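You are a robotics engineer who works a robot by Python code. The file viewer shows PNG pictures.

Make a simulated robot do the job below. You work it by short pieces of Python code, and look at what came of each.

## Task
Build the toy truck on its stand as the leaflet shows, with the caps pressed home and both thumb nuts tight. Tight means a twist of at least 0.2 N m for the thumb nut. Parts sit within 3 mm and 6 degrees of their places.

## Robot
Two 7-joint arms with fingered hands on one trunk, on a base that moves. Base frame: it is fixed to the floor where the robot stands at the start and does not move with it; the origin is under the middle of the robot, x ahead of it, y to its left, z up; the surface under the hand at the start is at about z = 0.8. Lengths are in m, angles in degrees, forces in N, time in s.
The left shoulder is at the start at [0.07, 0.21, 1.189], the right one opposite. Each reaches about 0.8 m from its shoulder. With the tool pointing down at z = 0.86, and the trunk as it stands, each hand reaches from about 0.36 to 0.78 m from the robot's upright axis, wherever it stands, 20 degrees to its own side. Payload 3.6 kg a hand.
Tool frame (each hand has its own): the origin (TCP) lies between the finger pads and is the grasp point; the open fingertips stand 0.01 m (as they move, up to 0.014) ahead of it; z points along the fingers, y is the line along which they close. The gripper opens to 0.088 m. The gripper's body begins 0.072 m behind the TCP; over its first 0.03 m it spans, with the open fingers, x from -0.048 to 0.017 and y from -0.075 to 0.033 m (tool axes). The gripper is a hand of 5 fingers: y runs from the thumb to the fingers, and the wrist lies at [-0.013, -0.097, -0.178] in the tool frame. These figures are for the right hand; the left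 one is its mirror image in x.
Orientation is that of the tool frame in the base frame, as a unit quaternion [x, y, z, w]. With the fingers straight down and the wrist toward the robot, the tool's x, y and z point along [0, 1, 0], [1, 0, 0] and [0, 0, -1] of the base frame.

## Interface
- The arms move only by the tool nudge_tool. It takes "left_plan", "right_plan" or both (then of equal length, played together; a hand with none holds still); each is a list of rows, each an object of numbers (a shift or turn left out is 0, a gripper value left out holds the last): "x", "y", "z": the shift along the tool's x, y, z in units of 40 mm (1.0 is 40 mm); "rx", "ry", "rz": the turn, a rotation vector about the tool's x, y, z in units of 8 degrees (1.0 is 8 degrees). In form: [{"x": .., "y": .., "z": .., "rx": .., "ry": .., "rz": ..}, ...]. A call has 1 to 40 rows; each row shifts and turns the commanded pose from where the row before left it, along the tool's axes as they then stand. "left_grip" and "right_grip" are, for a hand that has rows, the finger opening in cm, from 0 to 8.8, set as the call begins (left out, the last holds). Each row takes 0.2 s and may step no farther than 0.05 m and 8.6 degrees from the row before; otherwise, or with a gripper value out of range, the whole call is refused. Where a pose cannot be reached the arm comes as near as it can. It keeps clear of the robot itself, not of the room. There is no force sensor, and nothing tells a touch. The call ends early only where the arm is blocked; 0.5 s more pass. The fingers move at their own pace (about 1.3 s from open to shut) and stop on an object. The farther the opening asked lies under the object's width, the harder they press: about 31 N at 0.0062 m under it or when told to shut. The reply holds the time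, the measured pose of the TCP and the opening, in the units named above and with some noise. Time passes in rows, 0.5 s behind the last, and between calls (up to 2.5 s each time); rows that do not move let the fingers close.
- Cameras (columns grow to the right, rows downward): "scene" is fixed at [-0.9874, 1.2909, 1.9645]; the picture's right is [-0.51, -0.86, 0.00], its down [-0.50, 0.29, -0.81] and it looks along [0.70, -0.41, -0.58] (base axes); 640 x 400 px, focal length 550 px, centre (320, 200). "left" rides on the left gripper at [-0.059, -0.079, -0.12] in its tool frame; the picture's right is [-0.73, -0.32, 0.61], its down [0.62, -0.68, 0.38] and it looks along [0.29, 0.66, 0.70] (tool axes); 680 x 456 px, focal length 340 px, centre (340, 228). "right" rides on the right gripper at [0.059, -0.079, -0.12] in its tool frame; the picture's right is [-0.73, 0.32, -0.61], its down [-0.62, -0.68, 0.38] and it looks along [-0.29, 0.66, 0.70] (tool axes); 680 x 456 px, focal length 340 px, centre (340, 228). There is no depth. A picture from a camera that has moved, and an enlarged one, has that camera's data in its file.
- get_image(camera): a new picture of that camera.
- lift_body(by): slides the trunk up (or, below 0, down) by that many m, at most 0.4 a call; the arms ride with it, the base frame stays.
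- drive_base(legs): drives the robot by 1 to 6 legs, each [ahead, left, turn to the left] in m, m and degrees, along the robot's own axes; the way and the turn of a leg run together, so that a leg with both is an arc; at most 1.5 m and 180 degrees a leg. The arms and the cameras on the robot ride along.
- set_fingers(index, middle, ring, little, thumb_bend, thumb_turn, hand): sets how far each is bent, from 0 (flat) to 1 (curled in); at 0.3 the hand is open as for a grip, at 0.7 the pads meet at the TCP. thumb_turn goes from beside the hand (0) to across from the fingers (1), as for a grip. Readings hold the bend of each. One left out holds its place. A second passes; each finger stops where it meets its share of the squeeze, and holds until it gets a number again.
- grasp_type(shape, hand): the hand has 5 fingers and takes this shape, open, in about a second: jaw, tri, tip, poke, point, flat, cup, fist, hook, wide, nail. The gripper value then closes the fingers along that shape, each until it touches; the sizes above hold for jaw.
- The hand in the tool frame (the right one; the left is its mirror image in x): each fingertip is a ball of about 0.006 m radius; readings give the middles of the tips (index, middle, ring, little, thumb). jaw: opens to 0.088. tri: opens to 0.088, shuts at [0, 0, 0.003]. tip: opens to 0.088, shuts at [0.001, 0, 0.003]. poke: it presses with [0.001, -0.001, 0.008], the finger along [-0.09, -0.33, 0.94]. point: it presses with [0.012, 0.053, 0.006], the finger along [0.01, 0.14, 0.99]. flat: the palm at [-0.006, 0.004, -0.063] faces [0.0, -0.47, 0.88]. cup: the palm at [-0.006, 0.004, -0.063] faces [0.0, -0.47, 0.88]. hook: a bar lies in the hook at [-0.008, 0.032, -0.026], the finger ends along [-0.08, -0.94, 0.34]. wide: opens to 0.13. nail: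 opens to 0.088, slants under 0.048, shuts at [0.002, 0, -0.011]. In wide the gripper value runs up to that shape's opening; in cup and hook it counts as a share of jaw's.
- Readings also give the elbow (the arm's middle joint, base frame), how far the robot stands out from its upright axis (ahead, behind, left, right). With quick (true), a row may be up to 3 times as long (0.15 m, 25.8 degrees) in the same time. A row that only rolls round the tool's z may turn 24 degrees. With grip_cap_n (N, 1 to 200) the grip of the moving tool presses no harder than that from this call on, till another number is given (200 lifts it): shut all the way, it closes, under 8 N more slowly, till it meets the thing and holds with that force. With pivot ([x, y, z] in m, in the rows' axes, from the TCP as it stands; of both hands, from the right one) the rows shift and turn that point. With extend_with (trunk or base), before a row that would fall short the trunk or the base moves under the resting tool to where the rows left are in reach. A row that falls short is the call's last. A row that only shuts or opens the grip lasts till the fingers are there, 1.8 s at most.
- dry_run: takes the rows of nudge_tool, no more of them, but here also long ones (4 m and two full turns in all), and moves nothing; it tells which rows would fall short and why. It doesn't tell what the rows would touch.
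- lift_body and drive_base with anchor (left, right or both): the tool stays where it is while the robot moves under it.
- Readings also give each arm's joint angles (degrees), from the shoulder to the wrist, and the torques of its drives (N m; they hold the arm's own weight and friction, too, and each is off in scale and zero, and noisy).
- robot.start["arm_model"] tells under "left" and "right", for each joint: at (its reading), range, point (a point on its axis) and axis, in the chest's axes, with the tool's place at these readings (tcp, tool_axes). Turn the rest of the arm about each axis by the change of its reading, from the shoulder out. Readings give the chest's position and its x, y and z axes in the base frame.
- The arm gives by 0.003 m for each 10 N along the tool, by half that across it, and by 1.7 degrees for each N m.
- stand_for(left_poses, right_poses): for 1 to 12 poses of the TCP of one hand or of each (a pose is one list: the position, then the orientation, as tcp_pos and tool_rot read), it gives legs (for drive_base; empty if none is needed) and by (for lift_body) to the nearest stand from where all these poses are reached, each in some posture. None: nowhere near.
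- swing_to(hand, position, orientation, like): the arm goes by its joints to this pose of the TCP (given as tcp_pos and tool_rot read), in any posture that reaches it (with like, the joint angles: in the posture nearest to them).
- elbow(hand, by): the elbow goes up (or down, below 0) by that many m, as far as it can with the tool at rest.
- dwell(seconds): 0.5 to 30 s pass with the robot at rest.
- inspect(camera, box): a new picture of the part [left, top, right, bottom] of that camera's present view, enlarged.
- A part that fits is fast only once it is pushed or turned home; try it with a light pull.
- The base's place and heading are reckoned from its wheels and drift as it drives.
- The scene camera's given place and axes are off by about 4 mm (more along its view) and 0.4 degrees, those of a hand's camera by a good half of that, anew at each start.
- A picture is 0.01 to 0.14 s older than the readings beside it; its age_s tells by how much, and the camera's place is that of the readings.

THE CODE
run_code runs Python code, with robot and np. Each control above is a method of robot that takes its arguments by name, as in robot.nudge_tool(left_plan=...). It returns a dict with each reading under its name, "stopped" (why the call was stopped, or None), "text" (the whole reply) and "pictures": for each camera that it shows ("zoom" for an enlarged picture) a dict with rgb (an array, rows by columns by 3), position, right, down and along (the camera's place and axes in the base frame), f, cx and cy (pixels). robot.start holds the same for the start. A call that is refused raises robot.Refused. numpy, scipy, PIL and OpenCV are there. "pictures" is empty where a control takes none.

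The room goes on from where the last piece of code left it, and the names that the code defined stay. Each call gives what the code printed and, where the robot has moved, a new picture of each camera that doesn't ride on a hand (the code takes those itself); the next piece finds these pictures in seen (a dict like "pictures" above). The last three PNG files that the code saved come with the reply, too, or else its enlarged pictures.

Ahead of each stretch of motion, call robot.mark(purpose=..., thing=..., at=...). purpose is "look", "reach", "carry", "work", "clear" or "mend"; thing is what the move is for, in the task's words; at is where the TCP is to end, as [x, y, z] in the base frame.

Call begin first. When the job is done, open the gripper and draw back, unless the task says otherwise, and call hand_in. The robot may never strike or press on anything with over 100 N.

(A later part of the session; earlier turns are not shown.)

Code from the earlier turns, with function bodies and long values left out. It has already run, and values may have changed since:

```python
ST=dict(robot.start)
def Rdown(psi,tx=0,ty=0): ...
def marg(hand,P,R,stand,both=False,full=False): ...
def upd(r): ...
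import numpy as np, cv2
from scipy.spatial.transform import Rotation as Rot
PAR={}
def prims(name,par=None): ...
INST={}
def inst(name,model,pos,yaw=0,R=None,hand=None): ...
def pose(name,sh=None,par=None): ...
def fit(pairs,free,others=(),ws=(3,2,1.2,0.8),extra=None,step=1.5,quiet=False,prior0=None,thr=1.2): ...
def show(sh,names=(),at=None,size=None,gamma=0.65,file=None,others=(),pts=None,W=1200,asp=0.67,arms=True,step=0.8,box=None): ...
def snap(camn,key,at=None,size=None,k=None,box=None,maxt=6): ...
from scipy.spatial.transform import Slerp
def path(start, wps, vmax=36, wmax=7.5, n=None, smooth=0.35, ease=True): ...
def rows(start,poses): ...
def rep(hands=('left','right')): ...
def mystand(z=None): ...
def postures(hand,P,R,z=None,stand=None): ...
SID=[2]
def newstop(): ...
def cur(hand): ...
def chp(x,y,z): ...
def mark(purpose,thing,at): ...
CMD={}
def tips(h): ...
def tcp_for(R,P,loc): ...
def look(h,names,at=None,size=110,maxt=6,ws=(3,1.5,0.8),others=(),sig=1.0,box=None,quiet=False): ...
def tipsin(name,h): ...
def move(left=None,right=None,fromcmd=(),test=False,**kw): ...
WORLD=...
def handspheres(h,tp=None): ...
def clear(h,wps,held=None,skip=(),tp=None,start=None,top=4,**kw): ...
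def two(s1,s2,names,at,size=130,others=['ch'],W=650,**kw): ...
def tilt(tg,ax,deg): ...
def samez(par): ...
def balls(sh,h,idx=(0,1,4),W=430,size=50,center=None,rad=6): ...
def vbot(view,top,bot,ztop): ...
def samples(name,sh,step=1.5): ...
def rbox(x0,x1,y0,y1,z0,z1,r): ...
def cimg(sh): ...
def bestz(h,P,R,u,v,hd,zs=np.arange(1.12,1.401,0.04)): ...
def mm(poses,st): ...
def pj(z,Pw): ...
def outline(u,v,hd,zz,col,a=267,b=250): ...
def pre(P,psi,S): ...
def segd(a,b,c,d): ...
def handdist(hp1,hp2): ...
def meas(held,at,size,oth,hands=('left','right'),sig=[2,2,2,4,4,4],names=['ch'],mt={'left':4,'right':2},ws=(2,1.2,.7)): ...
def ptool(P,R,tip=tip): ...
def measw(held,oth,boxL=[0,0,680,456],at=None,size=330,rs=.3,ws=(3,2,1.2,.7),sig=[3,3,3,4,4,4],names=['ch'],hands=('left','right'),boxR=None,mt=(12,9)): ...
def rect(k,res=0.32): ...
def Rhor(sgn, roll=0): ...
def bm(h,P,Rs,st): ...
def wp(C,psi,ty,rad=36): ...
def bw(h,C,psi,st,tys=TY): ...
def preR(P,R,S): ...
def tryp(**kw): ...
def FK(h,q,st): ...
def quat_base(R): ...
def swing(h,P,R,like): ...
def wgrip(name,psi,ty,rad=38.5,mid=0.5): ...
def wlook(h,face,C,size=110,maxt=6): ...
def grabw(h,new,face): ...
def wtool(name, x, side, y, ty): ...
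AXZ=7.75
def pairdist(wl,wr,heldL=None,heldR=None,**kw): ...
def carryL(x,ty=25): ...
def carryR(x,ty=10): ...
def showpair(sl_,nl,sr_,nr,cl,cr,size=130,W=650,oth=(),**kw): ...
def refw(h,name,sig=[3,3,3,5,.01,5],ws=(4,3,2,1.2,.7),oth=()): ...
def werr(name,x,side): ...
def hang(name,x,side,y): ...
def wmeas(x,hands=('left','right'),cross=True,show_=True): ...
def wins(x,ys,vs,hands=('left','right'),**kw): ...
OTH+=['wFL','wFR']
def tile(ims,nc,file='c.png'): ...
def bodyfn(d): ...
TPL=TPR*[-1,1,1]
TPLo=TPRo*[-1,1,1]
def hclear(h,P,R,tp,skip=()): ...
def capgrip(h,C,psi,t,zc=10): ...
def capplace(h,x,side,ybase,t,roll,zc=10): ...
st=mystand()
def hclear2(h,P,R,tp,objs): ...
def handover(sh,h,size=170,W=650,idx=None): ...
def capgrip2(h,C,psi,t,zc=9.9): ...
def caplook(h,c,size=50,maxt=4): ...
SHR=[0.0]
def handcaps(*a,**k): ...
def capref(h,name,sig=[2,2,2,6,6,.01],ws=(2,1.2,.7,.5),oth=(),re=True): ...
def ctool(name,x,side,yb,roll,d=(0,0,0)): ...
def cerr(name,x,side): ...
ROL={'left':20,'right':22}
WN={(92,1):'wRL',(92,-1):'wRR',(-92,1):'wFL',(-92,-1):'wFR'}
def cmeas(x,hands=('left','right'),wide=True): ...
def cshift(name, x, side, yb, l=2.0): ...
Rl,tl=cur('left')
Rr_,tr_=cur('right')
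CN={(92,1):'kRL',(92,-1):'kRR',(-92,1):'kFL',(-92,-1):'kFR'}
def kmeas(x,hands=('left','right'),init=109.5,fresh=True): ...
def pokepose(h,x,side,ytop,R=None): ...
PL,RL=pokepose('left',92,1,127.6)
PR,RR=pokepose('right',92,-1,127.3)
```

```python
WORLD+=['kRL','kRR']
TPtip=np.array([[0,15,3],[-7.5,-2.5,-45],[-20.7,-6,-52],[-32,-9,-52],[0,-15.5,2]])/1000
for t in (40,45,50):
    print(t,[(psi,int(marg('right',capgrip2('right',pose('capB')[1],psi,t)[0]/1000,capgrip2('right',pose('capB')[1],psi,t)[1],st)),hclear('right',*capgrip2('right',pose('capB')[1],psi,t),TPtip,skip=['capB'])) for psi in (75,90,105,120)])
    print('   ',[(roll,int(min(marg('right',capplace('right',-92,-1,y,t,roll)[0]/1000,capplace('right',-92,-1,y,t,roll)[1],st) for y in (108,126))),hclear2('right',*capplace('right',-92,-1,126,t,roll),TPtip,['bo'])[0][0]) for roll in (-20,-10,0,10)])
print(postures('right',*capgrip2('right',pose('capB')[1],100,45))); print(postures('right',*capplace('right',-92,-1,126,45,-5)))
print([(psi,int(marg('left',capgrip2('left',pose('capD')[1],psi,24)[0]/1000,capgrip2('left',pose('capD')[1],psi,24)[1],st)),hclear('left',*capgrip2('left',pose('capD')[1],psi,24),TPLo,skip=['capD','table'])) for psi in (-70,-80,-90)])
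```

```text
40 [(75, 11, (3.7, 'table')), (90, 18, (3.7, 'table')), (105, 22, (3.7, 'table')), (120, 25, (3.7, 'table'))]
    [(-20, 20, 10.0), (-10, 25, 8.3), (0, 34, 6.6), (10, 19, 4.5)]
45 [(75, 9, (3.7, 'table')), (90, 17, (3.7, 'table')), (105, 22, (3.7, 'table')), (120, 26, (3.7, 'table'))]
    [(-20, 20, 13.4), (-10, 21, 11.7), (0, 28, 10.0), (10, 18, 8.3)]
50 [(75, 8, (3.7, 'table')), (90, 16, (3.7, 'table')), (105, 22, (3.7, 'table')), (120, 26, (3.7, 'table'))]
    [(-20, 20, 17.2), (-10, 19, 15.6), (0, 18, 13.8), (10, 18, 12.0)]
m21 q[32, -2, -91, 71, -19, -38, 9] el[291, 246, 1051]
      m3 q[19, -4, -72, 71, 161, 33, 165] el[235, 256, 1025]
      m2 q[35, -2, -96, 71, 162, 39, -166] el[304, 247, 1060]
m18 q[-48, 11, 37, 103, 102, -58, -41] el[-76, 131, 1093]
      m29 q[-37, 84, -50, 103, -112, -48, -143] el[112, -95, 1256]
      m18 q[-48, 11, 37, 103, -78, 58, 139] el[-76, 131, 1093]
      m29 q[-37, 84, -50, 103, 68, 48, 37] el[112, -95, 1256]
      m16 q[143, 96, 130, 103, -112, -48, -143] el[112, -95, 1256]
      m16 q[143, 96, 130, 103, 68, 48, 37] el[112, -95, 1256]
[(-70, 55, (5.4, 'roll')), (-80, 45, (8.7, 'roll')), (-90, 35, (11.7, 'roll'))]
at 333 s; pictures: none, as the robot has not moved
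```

```python
import inspect as _ins
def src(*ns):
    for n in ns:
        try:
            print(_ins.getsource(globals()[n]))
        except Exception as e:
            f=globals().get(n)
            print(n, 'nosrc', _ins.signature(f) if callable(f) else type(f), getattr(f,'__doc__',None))
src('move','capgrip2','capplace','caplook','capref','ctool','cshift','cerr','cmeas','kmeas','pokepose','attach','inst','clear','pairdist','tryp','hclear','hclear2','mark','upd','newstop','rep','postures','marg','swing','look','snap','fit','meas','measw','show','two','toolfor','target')
print(WORLD); print(OTH); print(CN, ROL, WN)
```

```text
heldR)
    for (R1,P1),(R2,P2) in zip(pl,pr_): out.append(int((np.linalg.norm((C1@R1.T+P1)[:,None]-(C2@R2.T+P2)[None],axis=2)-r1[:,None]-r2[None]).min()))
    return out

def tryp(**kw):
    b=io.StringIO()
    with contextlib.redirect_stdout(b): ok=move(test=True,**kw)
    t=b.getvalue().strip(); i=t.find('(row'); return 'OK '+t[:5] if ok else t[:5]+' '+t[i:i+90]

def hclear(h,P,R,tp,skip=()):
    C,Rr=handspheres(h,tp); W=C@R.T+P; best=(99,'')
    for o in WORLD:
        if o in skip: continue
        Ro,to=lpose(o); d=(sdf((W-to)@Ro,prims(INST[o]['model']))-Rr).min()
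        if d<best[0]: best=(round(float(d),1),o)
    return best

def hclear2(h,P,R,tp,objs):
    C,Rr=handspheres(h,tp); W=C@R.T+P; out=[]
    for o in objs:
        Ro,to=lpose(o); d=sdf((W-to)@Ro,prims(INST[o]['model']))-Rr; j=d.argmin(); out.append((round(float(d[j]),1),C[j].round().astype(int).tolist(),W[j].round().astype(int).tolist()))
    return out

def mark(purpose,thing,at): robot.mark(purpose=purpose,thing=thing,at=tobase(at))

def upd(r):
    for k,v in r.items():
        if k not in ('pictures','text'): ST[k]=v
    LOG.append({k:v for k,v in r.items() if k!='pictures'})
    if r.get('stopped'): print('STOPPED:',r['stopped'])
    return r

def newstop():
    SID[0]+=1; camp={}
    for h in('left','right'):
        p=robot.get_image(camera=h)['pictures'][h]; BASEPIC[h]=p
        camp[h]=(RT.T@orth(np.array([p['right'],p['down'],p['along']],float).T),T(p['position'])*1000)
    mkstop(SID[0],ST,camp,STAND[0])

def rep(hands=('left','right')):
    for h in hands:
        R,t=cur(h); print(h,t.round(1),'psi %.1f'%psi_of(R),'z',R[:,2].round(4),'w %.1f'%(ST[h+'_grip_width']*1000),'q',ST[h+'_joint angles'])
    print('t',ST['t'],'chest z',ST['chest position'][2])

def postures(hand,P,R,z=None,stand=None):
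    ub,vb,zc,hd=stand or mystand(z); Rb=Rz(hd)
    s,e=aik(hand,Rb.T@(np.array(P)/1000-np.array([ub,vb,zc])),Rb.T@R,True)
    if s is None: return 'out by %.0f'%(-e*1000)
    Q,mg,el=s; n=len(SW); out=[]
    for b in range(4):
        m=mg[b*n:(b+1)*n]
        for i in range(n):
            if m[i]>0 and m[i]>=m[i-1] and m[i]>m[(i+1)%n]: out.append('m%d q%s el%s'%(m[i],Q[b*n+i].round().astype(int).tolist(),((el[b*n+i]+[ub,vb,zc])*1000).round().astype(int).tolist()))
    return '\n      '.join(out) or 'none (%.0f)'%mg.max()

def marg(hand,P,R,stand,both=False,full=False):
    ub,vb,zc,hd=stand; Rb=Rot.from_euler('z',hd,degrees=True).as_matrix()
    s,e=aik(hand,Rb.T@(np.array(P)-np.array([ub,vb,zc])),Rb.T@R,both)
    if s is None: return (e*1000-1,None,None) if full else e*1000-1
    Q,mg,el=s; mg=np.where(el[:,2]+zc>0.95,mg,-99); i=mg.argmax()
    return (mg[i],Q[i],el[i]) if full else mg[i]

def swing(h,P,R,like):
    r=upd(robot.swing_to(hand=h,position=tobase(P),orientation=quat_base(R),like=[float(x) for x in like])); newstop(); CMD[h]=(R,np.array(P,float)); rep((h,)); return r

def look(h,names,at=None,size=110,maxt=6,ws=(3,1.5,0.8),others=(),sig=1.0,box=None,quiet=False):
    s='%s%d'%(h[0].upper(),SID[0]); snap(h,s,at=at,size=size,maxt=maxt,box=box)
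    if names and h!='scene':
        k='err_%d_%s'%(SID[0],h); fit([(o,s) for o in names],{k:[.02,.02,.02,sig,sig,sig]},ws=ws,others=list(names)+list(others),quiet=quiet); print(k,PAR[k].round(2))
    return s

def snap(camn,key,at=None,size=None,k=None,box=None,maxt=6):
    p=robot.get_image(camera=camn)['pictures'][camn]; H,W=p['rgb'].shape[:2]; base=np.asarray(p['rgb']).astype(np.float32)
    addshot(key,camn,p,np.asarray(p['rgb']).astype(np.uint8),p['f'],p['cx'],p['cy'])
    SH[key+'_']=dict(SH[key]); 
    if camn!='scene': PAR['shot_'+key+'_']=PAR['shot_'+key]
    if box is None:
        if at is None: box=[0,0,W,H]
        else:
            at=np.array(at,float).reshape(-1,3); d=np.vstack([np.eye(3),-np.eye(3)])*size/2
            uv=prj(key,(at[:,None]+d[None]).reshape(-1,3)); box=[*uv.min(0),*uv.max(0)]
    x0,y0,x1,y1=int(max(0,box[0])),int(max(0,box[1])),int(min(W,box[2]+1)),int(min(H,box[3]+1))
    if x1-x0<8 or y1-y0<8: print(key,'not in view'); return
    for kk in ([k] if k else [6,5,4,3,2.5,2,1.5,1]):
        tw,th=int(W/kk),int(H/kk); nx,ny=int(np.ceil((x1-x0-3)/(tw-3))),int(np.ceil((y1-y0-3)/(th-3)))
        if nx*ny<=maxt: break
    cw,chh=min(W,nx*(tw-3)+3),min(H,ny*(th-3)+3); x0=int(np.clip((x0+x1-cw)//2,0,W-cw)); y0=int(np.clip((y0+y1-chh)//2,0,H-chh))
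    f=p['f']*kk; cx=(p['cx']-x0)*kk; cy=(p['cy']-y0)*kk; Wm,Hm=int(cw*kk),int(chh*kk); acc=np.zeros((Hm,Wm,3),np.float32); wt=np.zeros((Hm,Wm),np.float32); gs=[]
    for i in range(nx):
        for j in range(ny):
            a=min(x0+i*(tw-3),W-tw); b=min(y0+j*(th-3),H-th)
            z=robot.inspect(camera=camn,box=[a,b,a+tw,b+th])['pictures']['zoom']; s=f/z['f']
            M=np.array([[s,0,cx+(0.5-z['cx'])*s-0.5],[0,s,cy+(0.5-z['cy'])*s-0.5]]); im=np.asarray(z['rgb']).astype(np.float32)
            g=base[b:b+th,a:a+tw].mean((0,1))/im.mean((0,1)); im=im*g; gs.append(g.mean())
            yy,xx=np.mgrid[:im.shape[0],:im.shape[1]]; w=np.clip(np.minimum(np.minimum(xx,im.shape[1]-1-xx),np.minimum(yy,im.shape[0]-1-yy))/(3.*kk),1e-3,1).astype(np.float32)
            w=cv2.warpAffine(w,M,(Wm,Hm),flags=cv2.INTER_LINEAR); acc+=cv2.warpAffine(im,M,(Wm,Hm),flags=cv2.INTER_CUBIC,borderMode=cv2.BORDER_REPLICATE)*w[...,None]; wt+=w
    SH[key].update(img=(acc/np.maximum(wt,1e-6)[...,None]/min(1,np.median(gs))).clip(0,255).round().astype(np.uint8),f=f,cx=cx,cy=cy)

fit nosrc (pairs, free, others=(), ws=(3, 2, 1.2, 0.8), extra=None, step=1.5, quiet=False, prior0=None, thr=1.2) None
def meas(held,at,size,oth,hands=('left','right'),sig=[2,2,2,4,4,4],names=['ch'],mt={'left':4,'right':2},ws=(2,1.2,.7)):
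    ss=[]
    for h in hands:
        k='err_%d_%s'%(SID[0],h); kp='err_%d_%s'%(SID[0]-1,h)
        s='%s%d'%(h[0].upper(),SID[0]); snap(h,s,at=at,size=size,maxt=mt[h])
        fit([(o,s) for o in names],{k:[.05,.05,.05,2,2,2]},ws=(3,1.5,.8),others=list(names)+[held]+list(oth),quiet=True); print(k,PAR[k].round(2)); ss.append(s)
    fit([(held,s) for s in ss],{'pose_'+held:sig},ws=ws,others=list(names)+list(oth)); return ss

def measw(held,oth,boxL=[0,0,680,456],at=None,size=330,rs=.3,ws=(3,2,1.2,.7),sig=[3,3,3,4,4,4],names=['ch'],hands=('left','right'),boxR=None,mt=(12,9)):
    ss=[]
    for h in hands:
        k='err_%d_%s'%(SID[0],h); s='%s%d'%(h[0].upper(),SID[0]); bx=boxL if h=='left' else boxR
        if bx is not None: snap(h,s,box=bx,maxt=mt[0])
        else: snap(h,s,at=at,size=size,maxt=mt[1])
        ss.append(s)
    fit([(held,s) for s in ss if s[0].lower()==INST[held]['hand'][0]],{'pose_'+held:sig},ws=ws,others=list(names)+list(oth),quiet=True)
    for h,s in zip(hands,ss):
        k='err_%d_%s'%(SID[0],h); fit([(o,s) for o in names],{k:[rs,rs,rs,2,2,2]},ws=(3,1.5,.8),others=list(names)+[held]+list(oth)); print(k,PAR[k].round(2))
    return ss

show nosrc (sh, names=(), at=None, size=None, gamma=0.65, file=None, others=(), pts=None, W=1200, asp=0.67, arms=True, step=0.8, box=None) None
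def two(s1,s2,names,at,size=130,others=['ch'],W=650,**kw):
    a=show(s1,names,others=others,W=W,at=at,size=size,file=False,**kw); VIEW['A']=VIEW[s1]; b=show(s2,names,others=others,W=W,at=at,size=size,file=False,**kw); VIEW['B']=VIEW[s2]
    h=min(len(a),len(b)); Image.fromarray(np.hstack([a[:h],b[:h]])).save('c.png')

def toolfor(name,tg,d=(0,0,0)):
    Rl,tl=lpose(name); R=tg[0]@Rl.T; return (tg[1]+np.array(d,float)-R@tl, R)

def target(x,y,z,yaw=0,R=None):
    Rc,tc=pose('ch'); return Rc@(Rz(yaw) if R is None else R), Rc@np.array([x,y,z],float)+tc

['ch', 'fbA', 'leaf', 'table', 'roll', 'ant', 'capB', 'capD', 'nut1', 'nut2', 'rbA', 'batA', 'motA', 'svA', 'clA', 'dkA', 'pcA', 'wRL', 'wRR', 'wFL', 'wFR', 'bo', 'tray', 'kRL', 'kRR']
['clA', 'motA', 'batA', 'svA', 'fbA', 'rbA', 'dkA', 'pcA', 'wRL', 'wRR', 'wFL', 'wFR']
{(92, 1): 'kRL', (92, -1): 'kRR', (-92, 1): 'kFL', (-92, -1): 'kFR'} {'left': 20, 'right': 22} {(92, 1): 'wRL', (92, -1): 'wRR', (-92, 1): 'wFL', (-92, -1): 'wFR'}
at 333 s; pictures: none, as the robot has not moved
```

```python
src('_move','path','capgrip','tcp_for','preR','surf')
rep()
print(pose('capB')[1],pose('capD')[1], CMD['left'][1],CMD['right'][1])
print(prims('cap2'))
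for n in ['TPR','TPL','TPRo','TPLo','TPtip']: print(n,(np.array(globals()[n])*1000).round(1).tolist())
print(ST['left_fingertips'],ST['right_fingertips'])
```

```text
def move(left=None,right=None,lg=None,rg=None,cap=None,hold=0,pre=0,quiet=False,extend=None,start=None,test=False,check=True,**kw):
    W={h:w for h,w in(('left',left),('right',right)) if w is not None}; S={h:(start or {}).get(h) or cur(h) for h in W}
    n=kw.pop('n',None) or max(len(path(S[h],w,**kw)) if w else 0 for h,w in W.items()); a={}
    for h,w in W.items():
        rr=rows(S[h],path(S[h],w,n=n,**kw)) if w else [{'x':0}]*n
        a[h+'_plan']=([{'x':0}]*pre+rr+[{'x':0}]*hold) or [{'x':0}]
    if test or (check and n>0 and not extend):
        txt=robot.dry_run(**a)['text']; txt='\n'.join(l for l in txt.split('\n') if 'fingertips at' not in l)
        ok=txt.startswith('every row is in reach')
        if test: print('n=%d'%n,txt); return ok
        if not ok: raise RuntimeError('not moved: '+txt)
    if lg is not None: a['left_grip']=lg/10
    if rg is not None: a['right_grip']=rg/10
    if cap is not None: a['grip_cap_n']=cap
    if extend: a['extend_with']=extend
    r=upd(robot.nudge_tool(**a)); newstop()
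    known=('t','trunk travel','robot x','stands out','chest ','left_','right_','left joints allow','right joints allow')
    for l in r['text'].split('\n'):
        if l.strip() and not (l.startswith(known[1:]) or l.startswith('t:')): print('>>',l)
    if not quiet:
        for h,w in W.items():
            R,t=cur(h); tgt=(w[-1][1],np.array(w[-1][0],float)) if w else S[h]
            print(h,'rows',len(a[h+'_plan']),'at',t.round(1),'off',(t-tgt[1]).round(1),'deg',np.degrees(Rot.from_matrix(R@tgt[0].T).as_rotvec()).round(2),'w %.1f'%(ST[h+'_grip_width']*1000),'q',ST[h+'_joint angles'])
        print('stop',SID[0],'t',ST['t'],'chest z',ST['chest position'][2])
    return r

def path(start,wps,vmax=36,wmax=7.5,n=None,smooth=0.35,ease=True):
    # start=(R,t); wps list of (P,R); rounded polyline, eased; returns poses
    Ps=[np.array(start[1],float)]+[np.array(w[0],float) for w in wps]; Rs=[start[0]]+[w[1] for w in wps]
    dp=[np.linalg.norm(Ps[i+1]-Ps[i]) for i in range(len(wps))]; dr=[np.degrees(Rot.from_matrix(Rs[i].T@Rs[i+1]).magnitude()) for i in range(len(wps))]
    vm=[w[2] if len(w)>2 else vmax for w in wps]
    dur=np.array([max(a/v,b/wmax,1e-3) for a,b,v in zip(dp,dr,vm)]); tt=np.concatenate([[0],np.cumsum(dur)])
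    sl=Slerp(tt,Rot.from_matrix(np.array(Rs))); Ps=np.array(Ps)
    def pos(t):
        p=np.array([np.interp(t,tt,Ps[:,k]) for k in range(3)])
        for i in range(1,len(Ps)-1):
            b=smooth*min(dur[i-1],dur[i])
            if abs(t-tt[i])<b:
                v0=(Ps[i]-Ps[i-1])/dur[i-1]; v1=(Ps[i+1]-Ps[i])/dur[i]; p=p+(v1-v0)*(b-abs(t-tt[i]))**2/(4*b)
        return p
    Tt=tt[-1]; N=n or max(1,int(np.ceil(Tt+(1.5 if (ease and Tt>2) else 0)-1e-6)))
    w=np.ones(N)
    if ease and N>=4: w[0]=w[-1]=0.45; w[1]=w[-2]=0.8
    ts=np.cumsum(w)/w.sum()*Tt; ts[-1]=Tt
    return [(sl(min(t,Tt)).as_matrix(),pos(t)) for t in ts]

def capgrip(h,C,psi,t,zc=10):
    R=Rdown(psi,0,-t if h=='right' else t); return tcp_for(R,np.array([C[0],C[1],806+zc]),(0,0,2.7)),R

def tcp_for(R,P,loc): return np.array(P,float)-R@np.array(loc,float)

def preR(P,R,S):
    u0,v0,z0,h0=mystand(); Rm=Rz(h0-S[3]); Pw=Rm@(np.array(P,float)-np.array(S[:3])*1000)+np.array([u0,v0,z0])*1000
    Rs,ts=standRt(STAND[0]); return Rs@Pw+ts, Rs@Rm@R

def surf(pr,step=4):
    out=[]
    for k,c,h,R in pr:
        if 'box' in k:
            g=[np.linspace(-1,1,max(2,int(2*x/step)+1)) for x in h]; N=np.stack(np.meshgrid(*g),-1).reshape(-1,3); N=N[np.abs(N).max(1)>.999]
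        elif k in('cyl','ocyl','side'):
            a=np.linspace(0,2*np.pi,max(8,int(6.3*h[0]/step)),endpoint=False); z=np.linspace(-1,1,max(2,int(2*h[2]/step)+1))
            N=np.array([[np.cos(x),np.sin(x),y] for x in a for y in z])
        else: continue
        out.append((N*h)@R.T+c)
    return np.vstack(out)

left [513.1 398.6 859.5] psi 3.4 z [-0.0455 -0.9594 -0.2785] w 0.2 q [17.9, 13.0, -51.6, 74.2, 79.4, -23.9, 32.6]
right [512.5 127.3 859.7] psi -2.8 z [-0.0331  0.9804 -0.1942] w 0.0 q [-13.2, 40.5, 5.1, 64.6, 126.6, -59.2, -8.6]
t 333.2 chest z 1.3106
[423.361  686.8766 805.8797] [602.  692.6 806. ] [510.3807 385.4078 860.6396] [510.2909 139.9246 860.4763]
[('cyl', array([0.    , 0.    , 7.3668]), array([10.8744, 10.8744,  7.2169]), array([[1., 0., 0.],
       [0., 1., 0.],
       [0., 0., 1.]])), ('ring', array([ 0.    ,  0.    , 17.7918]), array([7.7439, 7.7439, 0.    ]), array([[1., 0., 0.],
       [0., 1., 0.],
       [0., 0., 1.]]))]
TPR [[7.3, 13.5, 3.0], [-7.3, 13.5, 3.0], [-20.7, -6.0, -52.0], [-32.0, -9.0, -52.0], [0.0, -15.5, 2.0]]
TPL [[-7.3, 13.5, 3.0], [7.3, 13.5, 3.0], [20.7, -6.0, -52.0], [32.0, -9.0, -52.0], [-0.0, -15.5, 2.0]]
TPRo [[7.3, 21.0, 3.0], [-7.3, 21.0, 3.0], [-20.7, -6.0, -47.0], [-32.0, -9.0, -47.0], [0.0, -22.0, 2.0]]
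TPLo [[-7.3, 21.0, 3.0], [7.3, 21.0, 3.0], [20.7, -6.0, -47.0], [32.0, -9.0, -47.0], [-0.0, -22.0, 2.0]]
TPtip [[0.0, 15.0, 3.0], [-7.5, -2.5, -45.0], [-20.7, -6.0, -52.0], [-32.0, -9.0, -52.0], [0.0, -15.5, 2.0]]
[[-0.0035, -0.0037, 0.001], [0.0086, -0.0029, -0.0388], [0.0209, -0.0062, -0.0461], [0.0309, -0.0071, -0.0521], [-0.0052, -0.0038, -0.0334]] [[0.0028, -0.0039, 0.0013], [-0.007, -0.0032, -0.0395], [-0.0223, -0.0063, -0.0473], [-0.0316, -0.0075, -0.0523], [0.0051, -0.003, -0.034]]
at 333 s; pictures: none, as the robot has not moved
```

```python
print(mystand())
CB=pose('capB')[1]; CD=pose('capD')[1]
TPfull=np.array([[5,49,2],[-9,50,3],[-23,50,0],[-36,48,-16],[0,-50,1]])/1000.
TPtipo=np.array(TPtip).copy(); TPtipo[0,1]=.0225; TPtipo[4,1]=-.0225
for psi in (95,100,105,110):
    P,R=capgrip2('right',CB,psi,45); print('R',psi,P.round(1),R[:,2].round(2),'marg %.0f'%marg('right',P/1000,R,mystand()),hclear('right',P,R,TPtipo,skip=['capB']),hclear('right',P+[0,0,45],R,TPfull,skip=[]))
    print('     ',postures('right',P,R))
TPfullL=TPfull*[-1,1,1]
for psi in (-80,-85,-90):
    P,R=capgrip2('left',CD,psi,24); print('L',psi,P.round(1),R[:,2].round(2),'marg %.0f'%marg('left',P/1000,R,mystand()),hclear('left',P,R,TPLo,skip=['capD']),hclear('left',P+[0,0,45],R,TPfullL,skip=[]))
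    print('     ',postures('left',P,R))
for roll in (-10,-5,0,5):
    P,R=capplace('right',-92,-1,126,45,roll); print('R place',roll,P.round(1),R[:,2].round(2),R[:,1].round(2),hclear('right',P,R,TPtip),postures('right',P,R))
for roll in (10,20,30):
    P,R=capplace('left',-92,1,126,24,roll); print('L place',roll,P.round(1),R[:,2].round(2),R[:,1].round(2),hclear('left',P,R,TPL),postures('left',P,R))
```

```text
(np.float64(0.060650196227774844), np.float64(0.41853530758770213), np.float64(1.3106), 11.3)
R 95 [421.3 686.4 818. ] [ 0.7   0.06 -0.71] marg 19 (3.7, 'table') (45.9, 'table')
      m19 q[31, -4, -91, 70, -22, -42, 13] el[286, 256, 1050]
      m10 q[9, -10, -58, 70, 154, 32, 156] el[190, 285, 1018]
      m5 q[31, -4, -91, 70, 158, 42, -167] el[286, 256, 1050]
R 100 [421.3 686.2 818. ] [ 0.7   0.12 -0.71] marg 21 (3.7, 'table') (45.9, 'table')
      m21 q[32, -2, -91, 71, -19, -38, 9] el[291, 246, 1051]
      m3 q[19, -4, -72, 71, 161, 33, 165] el[235, 256, 1025]
      m2 q[35, -2, -96, 71, 162, 39, -166] el[304, 247, 1060]
R 105 [421.4 686.  818. ] [ 0.68  0.18 -0.71] marg 23 (3.7, 'table') (45.9, 'table')
      m22 q[33, 0, -91, 72, -15, -33, 3] el[295, 238, 1053]
R 110 [421.5 685.9 818. ] [ 0.66  0.24 -0.71] marg 24 (3.7, 'table') (45.9, 'table')
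      m24 q[34, 1, -90, 72, -9, -29, -4] el[300, 231, 1055]
      m0 q[59, -8, -129, 72, 163, 36, -130] el[378, 273, 1142]
L -80 [600.7 692.7 818.6] [ 0.4   0.07 -0.91] marg 45 (0.7, 'table') (-7.3, 'roll')
      m6 q[67, -17, 120, 52, -48, -68, -165] el[400, 563, 1180]
      m3 q[49, -19, 76, 52, -15, -78, -148] el[358, 553, 1118]
      m45 q[49, 30, -78, 52, 114, -36, -108] el[345, 758, 1133]
      m4 q[73, 23, -138, 52, -159, -26, -152] el[400, 731, 1207]
      m9 q[73, -12, 138, 52, 118, 61, 10] el[414, 583, 1202]
      m3 q[51, -20, 82, 52, 160, 77, 29] el[364, 551, 1127]
      m50 q[55, 31, -92, 52, -51, 31, 67] el[358, 760, 1151]
L -85 [600.8 692.8 818.6] [ 0.41  0.04 -0.91] marg 41 (0.7, 'table') (-3.2, 'roll')
      m7 q[64, -16, 113, 48, -46, -71, -164] el[396, 570, 1168]
      m40 q[51, 28, -78, 48, 119, -40, -116] el[351, 750, 1135]
      m3 q[74, 20, -144, 48, -154, -33, -155] el[405, 718, 1206]
      m10 q[70, -12, 131, 48, 119, 65, 11] el[409, 586, 1190]
      m45 q[59, 29, -99, 48, -39, 35, 56] el[368, 751, 1159]
L -90 [600.8 692.9 818.6] [ 0.41  0.   -0.91] marg 35 (0.7, 'table') (1.4, 'roll')
      m7 q[64, -13, 113, 43, -49, -73, -164] el[397, 584, 1165]
      m35 q[52, 26, -79, 43, 122, -46, -124] el[358, 739, 1137]
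      m3 q[72, 19, -144, 43, -159, -39, -154] el[404, 712, 1199]
      m13 q[69, -10, 131, 43, 116, 67, 12] el[408, 597, 1184]
      m40 q[61, 26, -105, 43, -29, 40, 47] el[377, 738, 1165]
R place -10 [326.4 124.6 863.3] [ 0.12  0.71 -0.7 ] [0.98 0.   0.17] (11.7, 'bo') m19 q[-46, 8, 40, 101, 104, -61, -48] el[-71, 149, 1084]
      m25 q[-28, 83, -60, 101, -112, -53, -147] el[111, -93, 1247]
      m19 q[-46, 8, 40, 101, -76, 61, 132] el[-71, 149, 1084]
      m27 q[-28, 83, -60, 101, 68, 53, 33] el[111, -93, 1247]
      m17 q[152, 97, 120, 101, -112, -53, -147] el[111, -93, 1247]
      m17 q[152, 97, 120, 101, 68, 53, 33] el[111, -93, 1247]
R place -5 [326.6 124.6 863.3] [ 0.06  0.71 -0.7 ] [1.   0.   0.09] (10.9, 'bo') m18 q[-48, 11, 37, 103, 102, -58, -41] el[-76, 131, 1093]
      m29 q[-37, 84, -50, 103, -112, -48, -143] el[112, -95, 1256]
      m18 q[-48, 11, 37, 103, -78, 58, 139] el[-76, 131, 1093]
      m29 q[-37, 84, -50, 103, 68, 48, 37] el[112, -95, 1256]
      m16 q[143, 96, 130, 103, -112, -48, -143] el[112, -95, 1256]
      m16 q[143, 96, 130, 103, 68, 48, 37] el[112, -95, 1256]
R place 0 [326.8 124.6 863.4] [ 0.    0.71 -0.71] [1. 0. 0.] (10.0, 'bo') m19 q[-47, 11, 38, 105, 95, -61, -33] el[-72, 130, 1090]
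      m31 q[20, 87, -109, 105, -108, -47, -141] el[135, -97, 1266]
      m19 q[-47, 11, 38, 105, -85, 61, 147] el[-72, 130, 1090]
      m34 q[20, 87, -109, 105, 72, 47, 39] el[135, -97, 1266]
      m3 q[132, 95, 143, 105, -113, -42, -138] el[112, -96, 1265]
      m3 q[132, 95, 143, 105, 67, 42, 42] el[112, -96, 1265]
R place 5 [326.9 124.6 863.3] [-0.06  0.71 -0.7 ] [ 1.    0.   -0.09] (9.1, 'bo') m17 q[-48, 15, 36, 106, 93, -59, -26] el[-73, 111, 1099]
      m21 q[39, 88, -125, 106, -109, -41, -136] el[137, -98, 1274]
      m17 q[-48, 15, 36, 106, -87, 59, 154] el[-73, 111, 1099]
      m21 q[39, 88, -125, 106, 71, 41, 44] el[137, -98, 1274]
L place 10 [327.  401.  862.5] [-0.07 -0.91 -0.4 ] [ 0.98  0.   -0.17] (10.8, 'ch') m38 q[7, 35, -73, 105, -12, -10, 115] el[170, 784, 1047]
      m10 q[54, 25, -133, 105, -59, -44, -162] el[348, 741, 1126]
      m3 q[-32, -20, -2, 105, -129, 64, 166] el[-2, 524, 1051]
      m28 q[-8, 29, -54, 105, -136, 15, -133] el[108, 757, 1031]
      m38 q[30, 36, -102, 105, 124, 23, -6] el[256, 787, 1079]
L place 20 [327.2 401.  862.5] [-0.14 -0.91 -0.38] [ 0.94  0.   -0.34] (10.8, 'ch') m37 q[21, 37, -87, 107, -10, -16, 131] el[224, 791, 1066]
      m12 q[57, 25, -133, 107, -50, -37, -159] el[358, 741, 1138]
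      m32 q[-13, 23, -43, 107, -132, 31, -136] el[83, 729, 1023]
      m27 q[44, 33, -115, 107, 136, 26, 1] el[306, 775, 1106]
L place 30 [327.3 401.  862.4] [-0.2  -0.91 -0.35] [ 0.87  0.   -0.5 ] (10.8, 'ch') m36 q[30, 37, -94, 107, 6, -19, 130] el[257, 789, 1080]
      m14 q[60, 25, -133, 107, -41, -30, -157] el[366, 740, 1149]
      m31 q[-14, 19, -38, 107, -133, 44, -131] el[80, 711, 1017]
      m19 q[56, 28, -127, 107, 142, 26, 15] el[351, 753, 1137]
at 333 s; pictures: none, as the robot has not moved
```

```python
def slerpR(R0,R1,f): return Slerp([0,1],Rot.from_matrix(np.array([R0,R1])))(f).as_matrix()
PgR,RgR=capgrip2('right',CB,105,45); PgL,RgL=capgrip2('left',CD,-85,24)
RL0,PL0=CMD['left']; RR0,PR0=CMD['right']
wl=[(PL0+[0,42,3],RL0,18),(np.array([535,520,945.]),slerpR(RL0,RgL,.35)),(PgL+[-12,0,100],RgL)]
RRm=Rdown(70,0,-15)
wr=[(PR0+[0,-42,3],RR0,18),(np.array([495,110,960.]),slerpR(RR0,RRm,.35)),(np.array([450,260,990.]),RRm)]
print(tryp(left=wl,right=wr,fromcmd=['left','right']))
clear('left',wl,start=(cur('left')[0],cur('left')[1]+[0,8,0])); clear('right',wr,start=(cur('right')[0],cur('right')[1]+[0,-8,0]))
print(pairdist(wl,wr))
print(postures('right',wr[-1][0],RRm))
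print(hclear('left',wl[-1][0],RgL,TPfullL),hclear('right',wr[-1][0],RRm,TPfull))
for f,P in ((.3,[435,400,985]),(.6,[425,520,950]),(.9,[421,640,890])):
    R=slerpR(RRm,RgR,f); print(f,postures('right',np.array(P,float),R))
```

```text
OK n=22 
clear: hand-kRL 13.6 @1/63 [-4.0, -4.0, 1.0]; hand-ch 18.5 @1/63 [-4.0, -4.0, 1.0]; hand-wRL 23.9 @1/63 [-4.0, -4.0, 1.0]; hand-table 24.4 @1/63 [37.0, 24.0, -58.0]
clear: hand-kRR 13.3 @1/60 [3.0, -4.0, 1.0]; hand-bo 14.0 @1/60 [-13.0, -97.0, -178.0]; hand-ch 17.6 @1/60 [3.0, -4.0, 1.0]; hand-table 18.5 @1/60 [-37.0, 24.0, -58.0]
[269, 296, 319, 332, 344, 357, 370, 381, 391, 399, 400, 397, 394, 392, 391, 388, 384, 380, 378, 377, 377, 377]
m5 q[93, 84, -130, 139, 35, -32, 15] el[183, -95, 1295]
      m5 q[-20, 65, -6, 139, -130, 52, 163] el[111, -69, 1178]
      m5 q[93, 84, -130, 139, -145, 32, -165] el[183, -95, 1295]
      m5 q[-51, 138, -5, 139, -35, -32, 110] el[323, 3, 1432]
      m3 q[-56, 106, 14, 139, -160, 26, -144] el[218, -85, 1338]
      m5 q[-51, 138, -5, 139, 145, 32, -70] el[323, 3, 1432]
(32.5, 'roll') (82.2, 'ch')
0.3 m4 q[99, 41, -142, 139, -1, -50, 65] el[374, 22, 1324]
      m4 q[6, 42, -40, 139, -156, 67, 164] el[177, 15, 1075]
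      m1 q[44, 56, -82, 139, -162, 56, -165] el[265, -31, 1173]
0.6 m19 q[81, 21, -127, 125, 0, -58, 54] el[417, 120, 1247]
0.9 m33 q[31, 11, -82, 97, -4, -48, -8] el[291, 180, 1050]
at 333 s; pictures: scene
```

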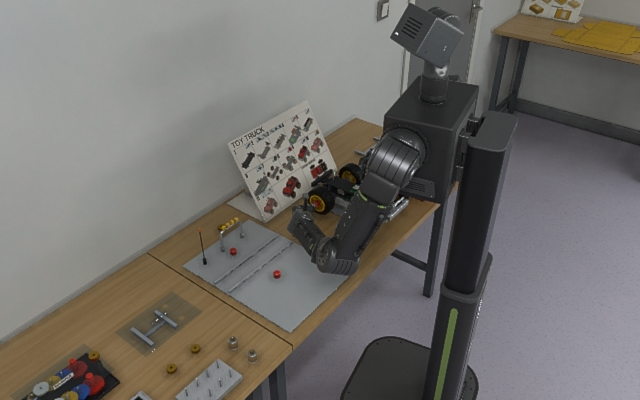

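```python
RRm=Rdown(60,0,-8)
wr=[(PR0+[0,-42,3],RR0,18),(np.array([505,110,950.]),slerpR(RR0,RRm,.35)),(np.array([480,250,975.]),RRm)]
print(postures('right',wr[-1][0],RRm))
wr2=[(np.array([455,420,965.]),slerpR(RRm,RgR,.35)),(np.array([425,590,905.]),slerpR(RRm,RgR,.8)),(PgR+[-6,-4,42],RgR),(PgR+[0,0,20],RgR,14)]
for w in wr2: print(postures('right',w[0],w[1]).replace('\n      ',' | '))
print(tryp(right=wr+wr2,fromcmd=['right'],wmax=8.3))
print(tryp(left=wl,right=wr,fromcmd=['left','right']))
clear('right',wr,start=(cur('right')[0],cur('right')[1]+[0,-12,0]))
clear('right',wr2,start=(RRm,wr[-1][0]),tp=TPfull)
clear('right',wr2,start=(RRm,wr[-1][0]),tp=TPtipo)
```

```text
m13 q[86, 81, -122, 131, 43, -30, 20] el[199, -91, 1290]
      m2 q[107, -19, 145, 131, 130, 78, 6] el[419, 292, 1373]
      m12 q[-14, 50, -1, 131, -127, 65, 160] el[108, -26, 1112]
      m11 q[86, 81, -122, 131, -137, 30, -160] el[199, -91, 1290]
      m13 q[-53, 133, 0, 131, -30, -23, 115] el[314, -15, 1414]
      m2 q[-63, 107, 23, 131, -151, 23, -140] el[231, -81, 1333]
      m13 q[-53, 133, 0, 131, 150, 23, -65] el[314, -15, 1414]
m11 q[89, 41, -132, 132, 4, -49, 63] el[374, 23, 1288] | m6 q[6, 35, -39, 132, -158, 67, 164] el[179, 48, 1052] | m2 q[36, 50, -73, 132, -161, 57, -166] el[265, -9, 1140]
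m29 q[14, 14, -62, 108, 0, -52, -27] el[214, 161, 1018]
m26 q[36, 3, -91, 83, -9, -41, 0] el[310, 221, 1062]
m24 q[35, 1, -91, 77, -12, -37, 1] el[303, 231, 1057]
n=32  (row 24: the arm would meet the other arm; short by 0.006 m and 1.0 degrees; the last pose
OK n=22 
clear: hand-bo 13.8 @1/54 [-13.0, -97.0, -178.0]; hand-kRR 17.3 @1/54 [3.0, -4.0, 1.0]; hand-table 18.6 @1/54 [-37.0, 24.0, -58.0]; hand-ch 21.6 @1/54 [3.0, -4.0, 1.0]
clear: hand-table 20.9 @48/48 [5.0, 49.0, 2.0]; hand-capB 33.9 @48/48 [5.0, 49.0, 2.0]; hand-ch 53.4 @1/48 [-9.0, 50.0, 3.0]; hand-wRL 54.9 @8/48 [-9.0, 50.0, 3.0]
clear: hand-capB 13.0 @48/48 [0.0, 22.0, 3.0]; hand-table 23.7 @48/48 [0.0, 22.0, 3.0]; hand-ch 53.1 @1/48 [0.0, 22.0, 3.0]; hand-wRL 56.0 @8/48 [0.0, 22.0, 3.0]
at 333 s; pictures: scene
```

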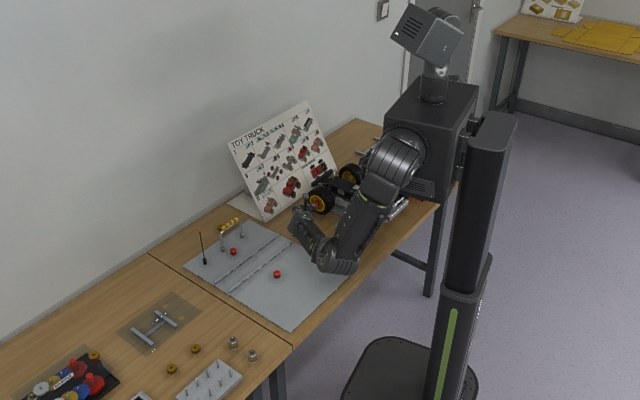

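```python
def trysegs(segs,start=None,stride=1,**kw):
    S={h:(start or {}).get(h) or cur(h) for h in ('left','right')}; a={'left_plan':[],'right_plan':[]}; ns=[]
    for sg in segs:
        n=max(len(path(S[h],w,**kw)) for h,w in sg.items() if w); ns.append(n)
        for h in S:
            w=sg.get(h)
            if w:
                ps=path(S[h],w,n=n,**kw); ps=ps[stride-1::stride]+([ps[-1]] if n%stride else []); a[h+'_plan']+=rows(S[h],ps); S[h]=(w[-1][1],np.array(w[-1][0],float))
            else: a[h+'_plan']+=[{'x':0}]*int(np.ceil(n/stride))
    txt=robot.dry_run(**a)['text']; print(ns,len(a['left_plan']),'\n'.join(l for l in txt.split('\n') if 'fingertips at' not in l)[:700])
wl2=[(PgL+[0,0,20],RgL,14)]
trysegs([{'left':wl,'right':wr},{'left':wl2,'right':wr2}],start=CMD,stride=2)
print(handdist if False else '', pairdist(wl+wl2,wr+wr2))
```

```text
[22, 16] 19 every row is in reach
 [269, 294, 314, 324, 334, 344, 352, 357, 359, 358, 353, 348, 341, 334, 328, 322, 313, 299, 280, 257, 233, 212, 193, 175, 158, 144, 134, 126, 108, 90, 81, 79, 78]
at 333 s; pictures: scene
```

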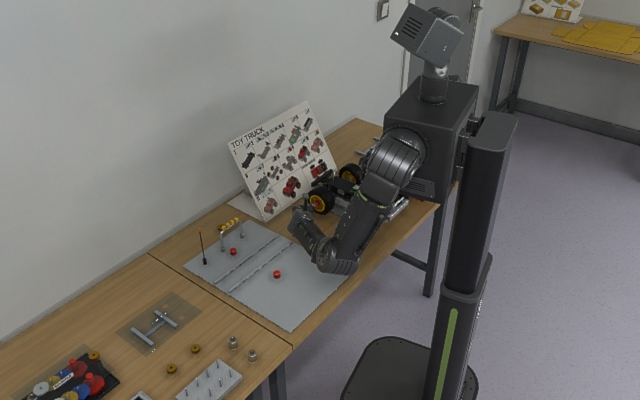

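```python
mark('reach','red caps',PgL)
move(left=wl,right=wr,fromcmd=['left','right'])
upd(robot.grasp_type(shape='tri',hand='left')); upd(robot.grasp_type(shape='tip',hand='right')); newstop(); rep()
print(tryp(left=wl2,right=wr2)); print(pairdist(wl2,wr2))
clear('left',wl2)
```

```text
left rows 22 at [588.1 694.  919.2] off [-0.7  1.2  0.6] deg [-0.39  0.04  0.17] w 0.2 q [41.1, 36.2, -49.6, 74.8, 86.4, -55.8, -90.5]
right rows 22 at [481.6 251.3 975.7] off [1.6 1.3 0.7] deg [-0.1  -0.18 -0.1 ] w 0.0 q [-11.9, 65.3, -11.2, 131.4, 53.0, -51.7, -8.4]
stop 139 t 338.9 chest z 1.3111
left [588.2 693.9 919.2] psi -84.8 z [ 0.4043  0.0304 -0.9141] w 81.1 q [41.1, 36.2, -49.6, 74.8, 86.4, -55.8, -90.5]
right [481.6 251.2 975.7] psi 59.9 z [ 0.1234 -0.0714 -0.9898] w 80.5 q [-11.9, 65.3, -11.2, 131.4, 53.0, -51.7, -8.4]
t 340.9 chest z 1.3111
OK n=16 
[331, 305, 273, 243, 215, 190, 168, 151, 137, 130, 120, 103, 88, 78, 77, 77]
clear: hand-roll 7.5 @24/24 [34.0, 13.0, -32.0]; hand-table 20.7 @24/24 [-7.0, 46.0, 3.0]; hand-capD 30.7 @24/24 [-7.0, 46.0, 3.0]; hand-ant 44.4 @24/24 [13.0, -55.0, -122.0]
at 341 s; pictures: scene
```

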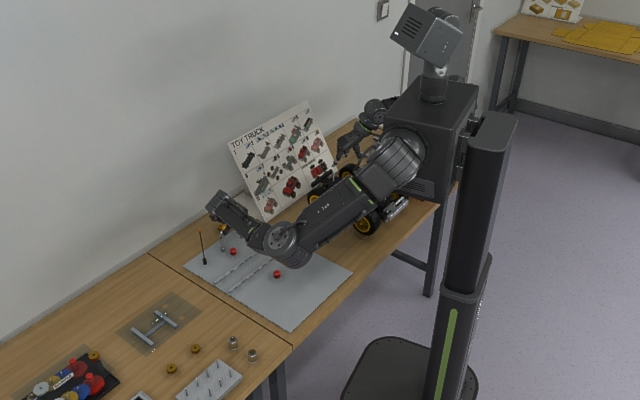

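```python
sL=look('left',[],box=[0,0,680,456],maxt=9); sR=look('right',[],box=[0,0,680,456],maxt=9)
a=show(sL,['capD','roll','ant','nut2'],W=900,file=False); b=show(sR,['ch','kRL','kRR','capB'],W=900,file=False); tile([a,b],1)
print(ST['left_fingertips'],ST['right_fingertips'])
```

```text
[[-0.0067, 0.0455, 0.0033], [0.006, 0.05, 0.0024], [0.0209, -0.0062, -0.0461], [0.0301, -0.0076, -0.052], [-0.001, -0.0513, 0.0013]] [[-0.0003, 0.047, 0.003], [-0.007, -0.0032, -0.0395], [-0.0223, -0.0063, -0.0473], [-0.0316, -0.0065, -0.0515], [0.0007, -0.0483, 0.0015]]
at 352 s; pictures: c.png
```

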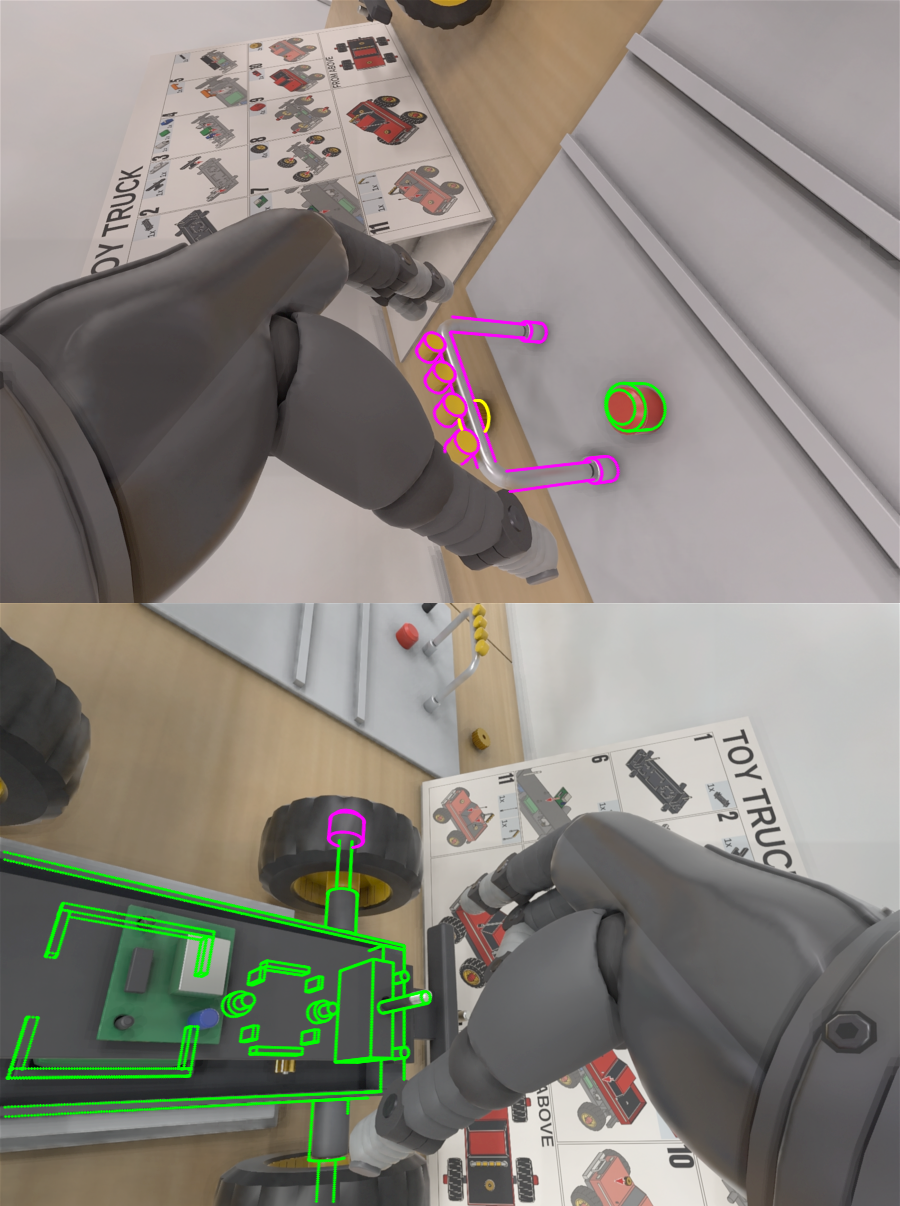

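```python
for dz in (0,10,20,30,50): print(dz,hclear2('left',PgL+[0,0,dz],RgL,TPLo,['roll']))
wl2=[(PgL+[-6,0,45],RgL,14),(PgL+[-2,0,20],RgL,10)]
clear('left',wl2,tp=TPLo)
mark('reach','red caps',PgR)
move(left=wl2,right=wr2,lg=33,rg=33)
tips('left'); tips('right')
ims=[]
for h,c in (('left','capD'),('right','capB')):
    INST[c]['model']='cap2'
    s=caplook(h,c); t0=pose(c)[1].copy(); fit([(c,s)],{'pose_'+c:[3,3,.3,.01,.01,.01]},ws=(3,2,1.2,.7),others=[c],step=.6); print(c,pose(c)[1].round(2),(pose(c)[1]-t0).round(2))
    ims.append(show(s,[c],at=pose(c)[1]+[0,0,9],size=55,W=600,asp=.85,file=False))
tile(ims,2)
```

```text
0 [(10.2, [36, 19, -44], [617, 675, 874])]
10 [(7.6, [35, 16, -35], [620, 678, 875])]
20 [(5.9, [34, 15, -31], [621, 680, 881])]
30 [(5.3, [34, 15, -31], [621, 680, 891])]
50 [(13.1, [34, 15, -31], [621, 680, 911])]
clear: hand-roll 7.9 @27/27 [34.0, 15.0, -31.0]; hand-capD 10.7 @27/27 [-7.0, 21.0, 3.0]; hand-table 20.7 @27/27 [-7.0, 21.0, 3.0]; hand-ant 46.2 @27/27 [13.0, -55.0, -122.0]
left rows 16 at [598.1 691.6 837.6] off [-0.7 -1.2 -1.1] deg [0.14 0.02 0.13] w 33.6 q [39.3, 26.5, -48.9, 55.8, 88.1, -51.7, -105.8]
right rows 16 at [420.8 683.  838. ] off [-0.6 -3.   0. ] deg [ 0.09  0.02 -0.03] w 32.5 q [17.3, -1.2, -67.7, 77.9, -8.3, -33.4, -29.8]
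stop 141 t 356.8 chest z 1.3114
left tips tool [[-6.2, 22.6, 3.7], [6.7, 22.5, 3.6], [20.9, -6.2, -46.1], [0.5, -23.1, 1.8]] bend [0.55, 0.55, 0.95, 0.96, 0.53, 1.0]
right tips tool [[-0.1, 21.9, 3.4], [-7.0, -3.2, -39.5], [-20.7, -6.0, -46.3], [-0.1, -23.3, 2.7]] bend [0.55, 0.93, 0.95, 0.96, 0.56, 1.0]
  capD/L141 n=248/248 med=0.06 in0.3=88%
capD [603.34 694.23 805.88] [ 1.34  1.63 -0.12]
  capB/R141 n=275/302 med=0.05 in0.3=92%
capB [422.75 687.09 806.37] [-0.61  0.21  0.49]
at 357 s; pictures: scene, c.png
```

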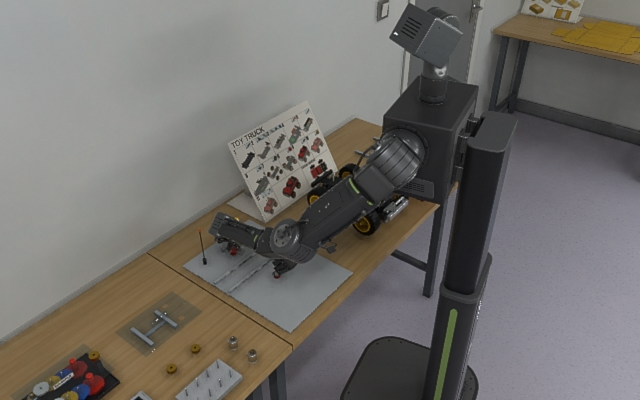

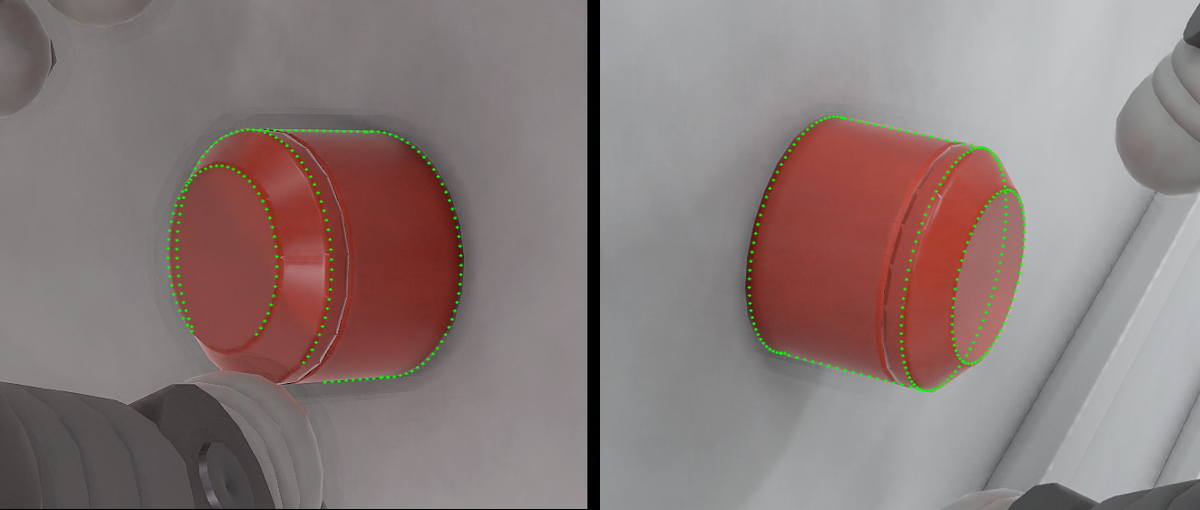

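```python
CB=pose('capB')[1].copy(); CD=pose('capD')[1].copy()
def capgrip3(h,C,psi,t,zc=9.9,loc=(0,0.0,3.0)):
    R=Rdown(psi,0,-t if h=='right' else t); return tcp_for(R,np.array([C[0],C[1],C[2]+zc]),loc),R
PgR,RgR=capgrip3('right',CB,105,45,zc=9.4,loc=(-0.1,-0.3,3.2)); PgL,RgL=capgrip3('left',CD,-85,24,zc=9.9,loc=(0.2,0.3,3.0))
move(left=[(PgL+[0,0,9],RgL,7),(PgL,RgL,5)],right=[(PgR+[0,0,9],RgR,7),(PgR,RgR,5)])
ims=[]
for h,c in (('left','capD'),('right','capB')):
    SHR[0]=3.0; s=caplook(h,c); t0=pose(c)[1].copy(); fit([(c,s)],{'pose_'+c:[2,2,.5,.01,.01,.01]},ws=(2,1.2,.7),others=[c],step=.6); print(c,pose(c)[1].round(2),(pose(c)[1]-t0).round(2))
    Rt,tt=cur(h); print('cap pinch point in tool',(Rt.T@(pose(c)[1]+[0,0,9.6]-tt)).round(2)); tipsin(c,h)
    ims.append(show(s,[c],at=pose(c)[1]+[0,0,9],size=55,W=600,asp=.85,file=False))
tile(ims,2)
```

```text
left rows 5 at [602.7 694.6 818.8] off [0.8 0.2 0.4] deg [ 0.03  0.01 -0.34] w 33.6 q [40.3, 22.9, -47.7, 47.2, 90.1, -52.2, -113.0]
right rows 5 at [421.3 687.4 818.8] off [0.8 0.7 0.8] deg [ 0.01 -0.02 -0.05] w 32.5 q [19.9, -1.9, -71.9, 72.5, -11.9, -30.3, -21.9]
stop 142 t 358.3 chest z 1.3112
  capD/L142 n=282/302 med=0.07 in0.3=93%
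capD [603.72 694.32 805.77] [ 0.39  0.1  -0.11]
cap pinch point in tool [-0.48  0.37  3.57]
left tips tool [[-6.2, 22.6, 3.7], [6.7, 22.5, 3.6], [20.9, -6.2, -46.1], [0.5, -23.1, 1.8]] bend [0.55, 0.55, 0.95, 0.96, 0.53, 1.0]
tips in capD [[-3.4, -22.6, 7.1], [8.3, -21.5, 12.5], [-1.7, 23.4, 11.6]]
  capB/R142 n=264/302 med=0.07 in0.3=94%
capB [422.84 686.86 805.93] [ 0.09 -0.24 -0.44]
cap pinch point in tool [ 1.32 -0.98  3.27]
right tips tool [[-0.1, 21.9, 3.4], [-7.0, -3.2, -39.5], [-20.7, -6.0, -46.3], [-0.1, -23.3, 2.7]] bend [0.55, 0.93, 0.95, 0.96, 0.56, 1.0]
tips in capB [[-4.8, 22.4, 10.5], [-23.0, -8.4, 45.7], [6.3, -21.4, 11.0]]
at 358 s; pictures: scene, c.png
```

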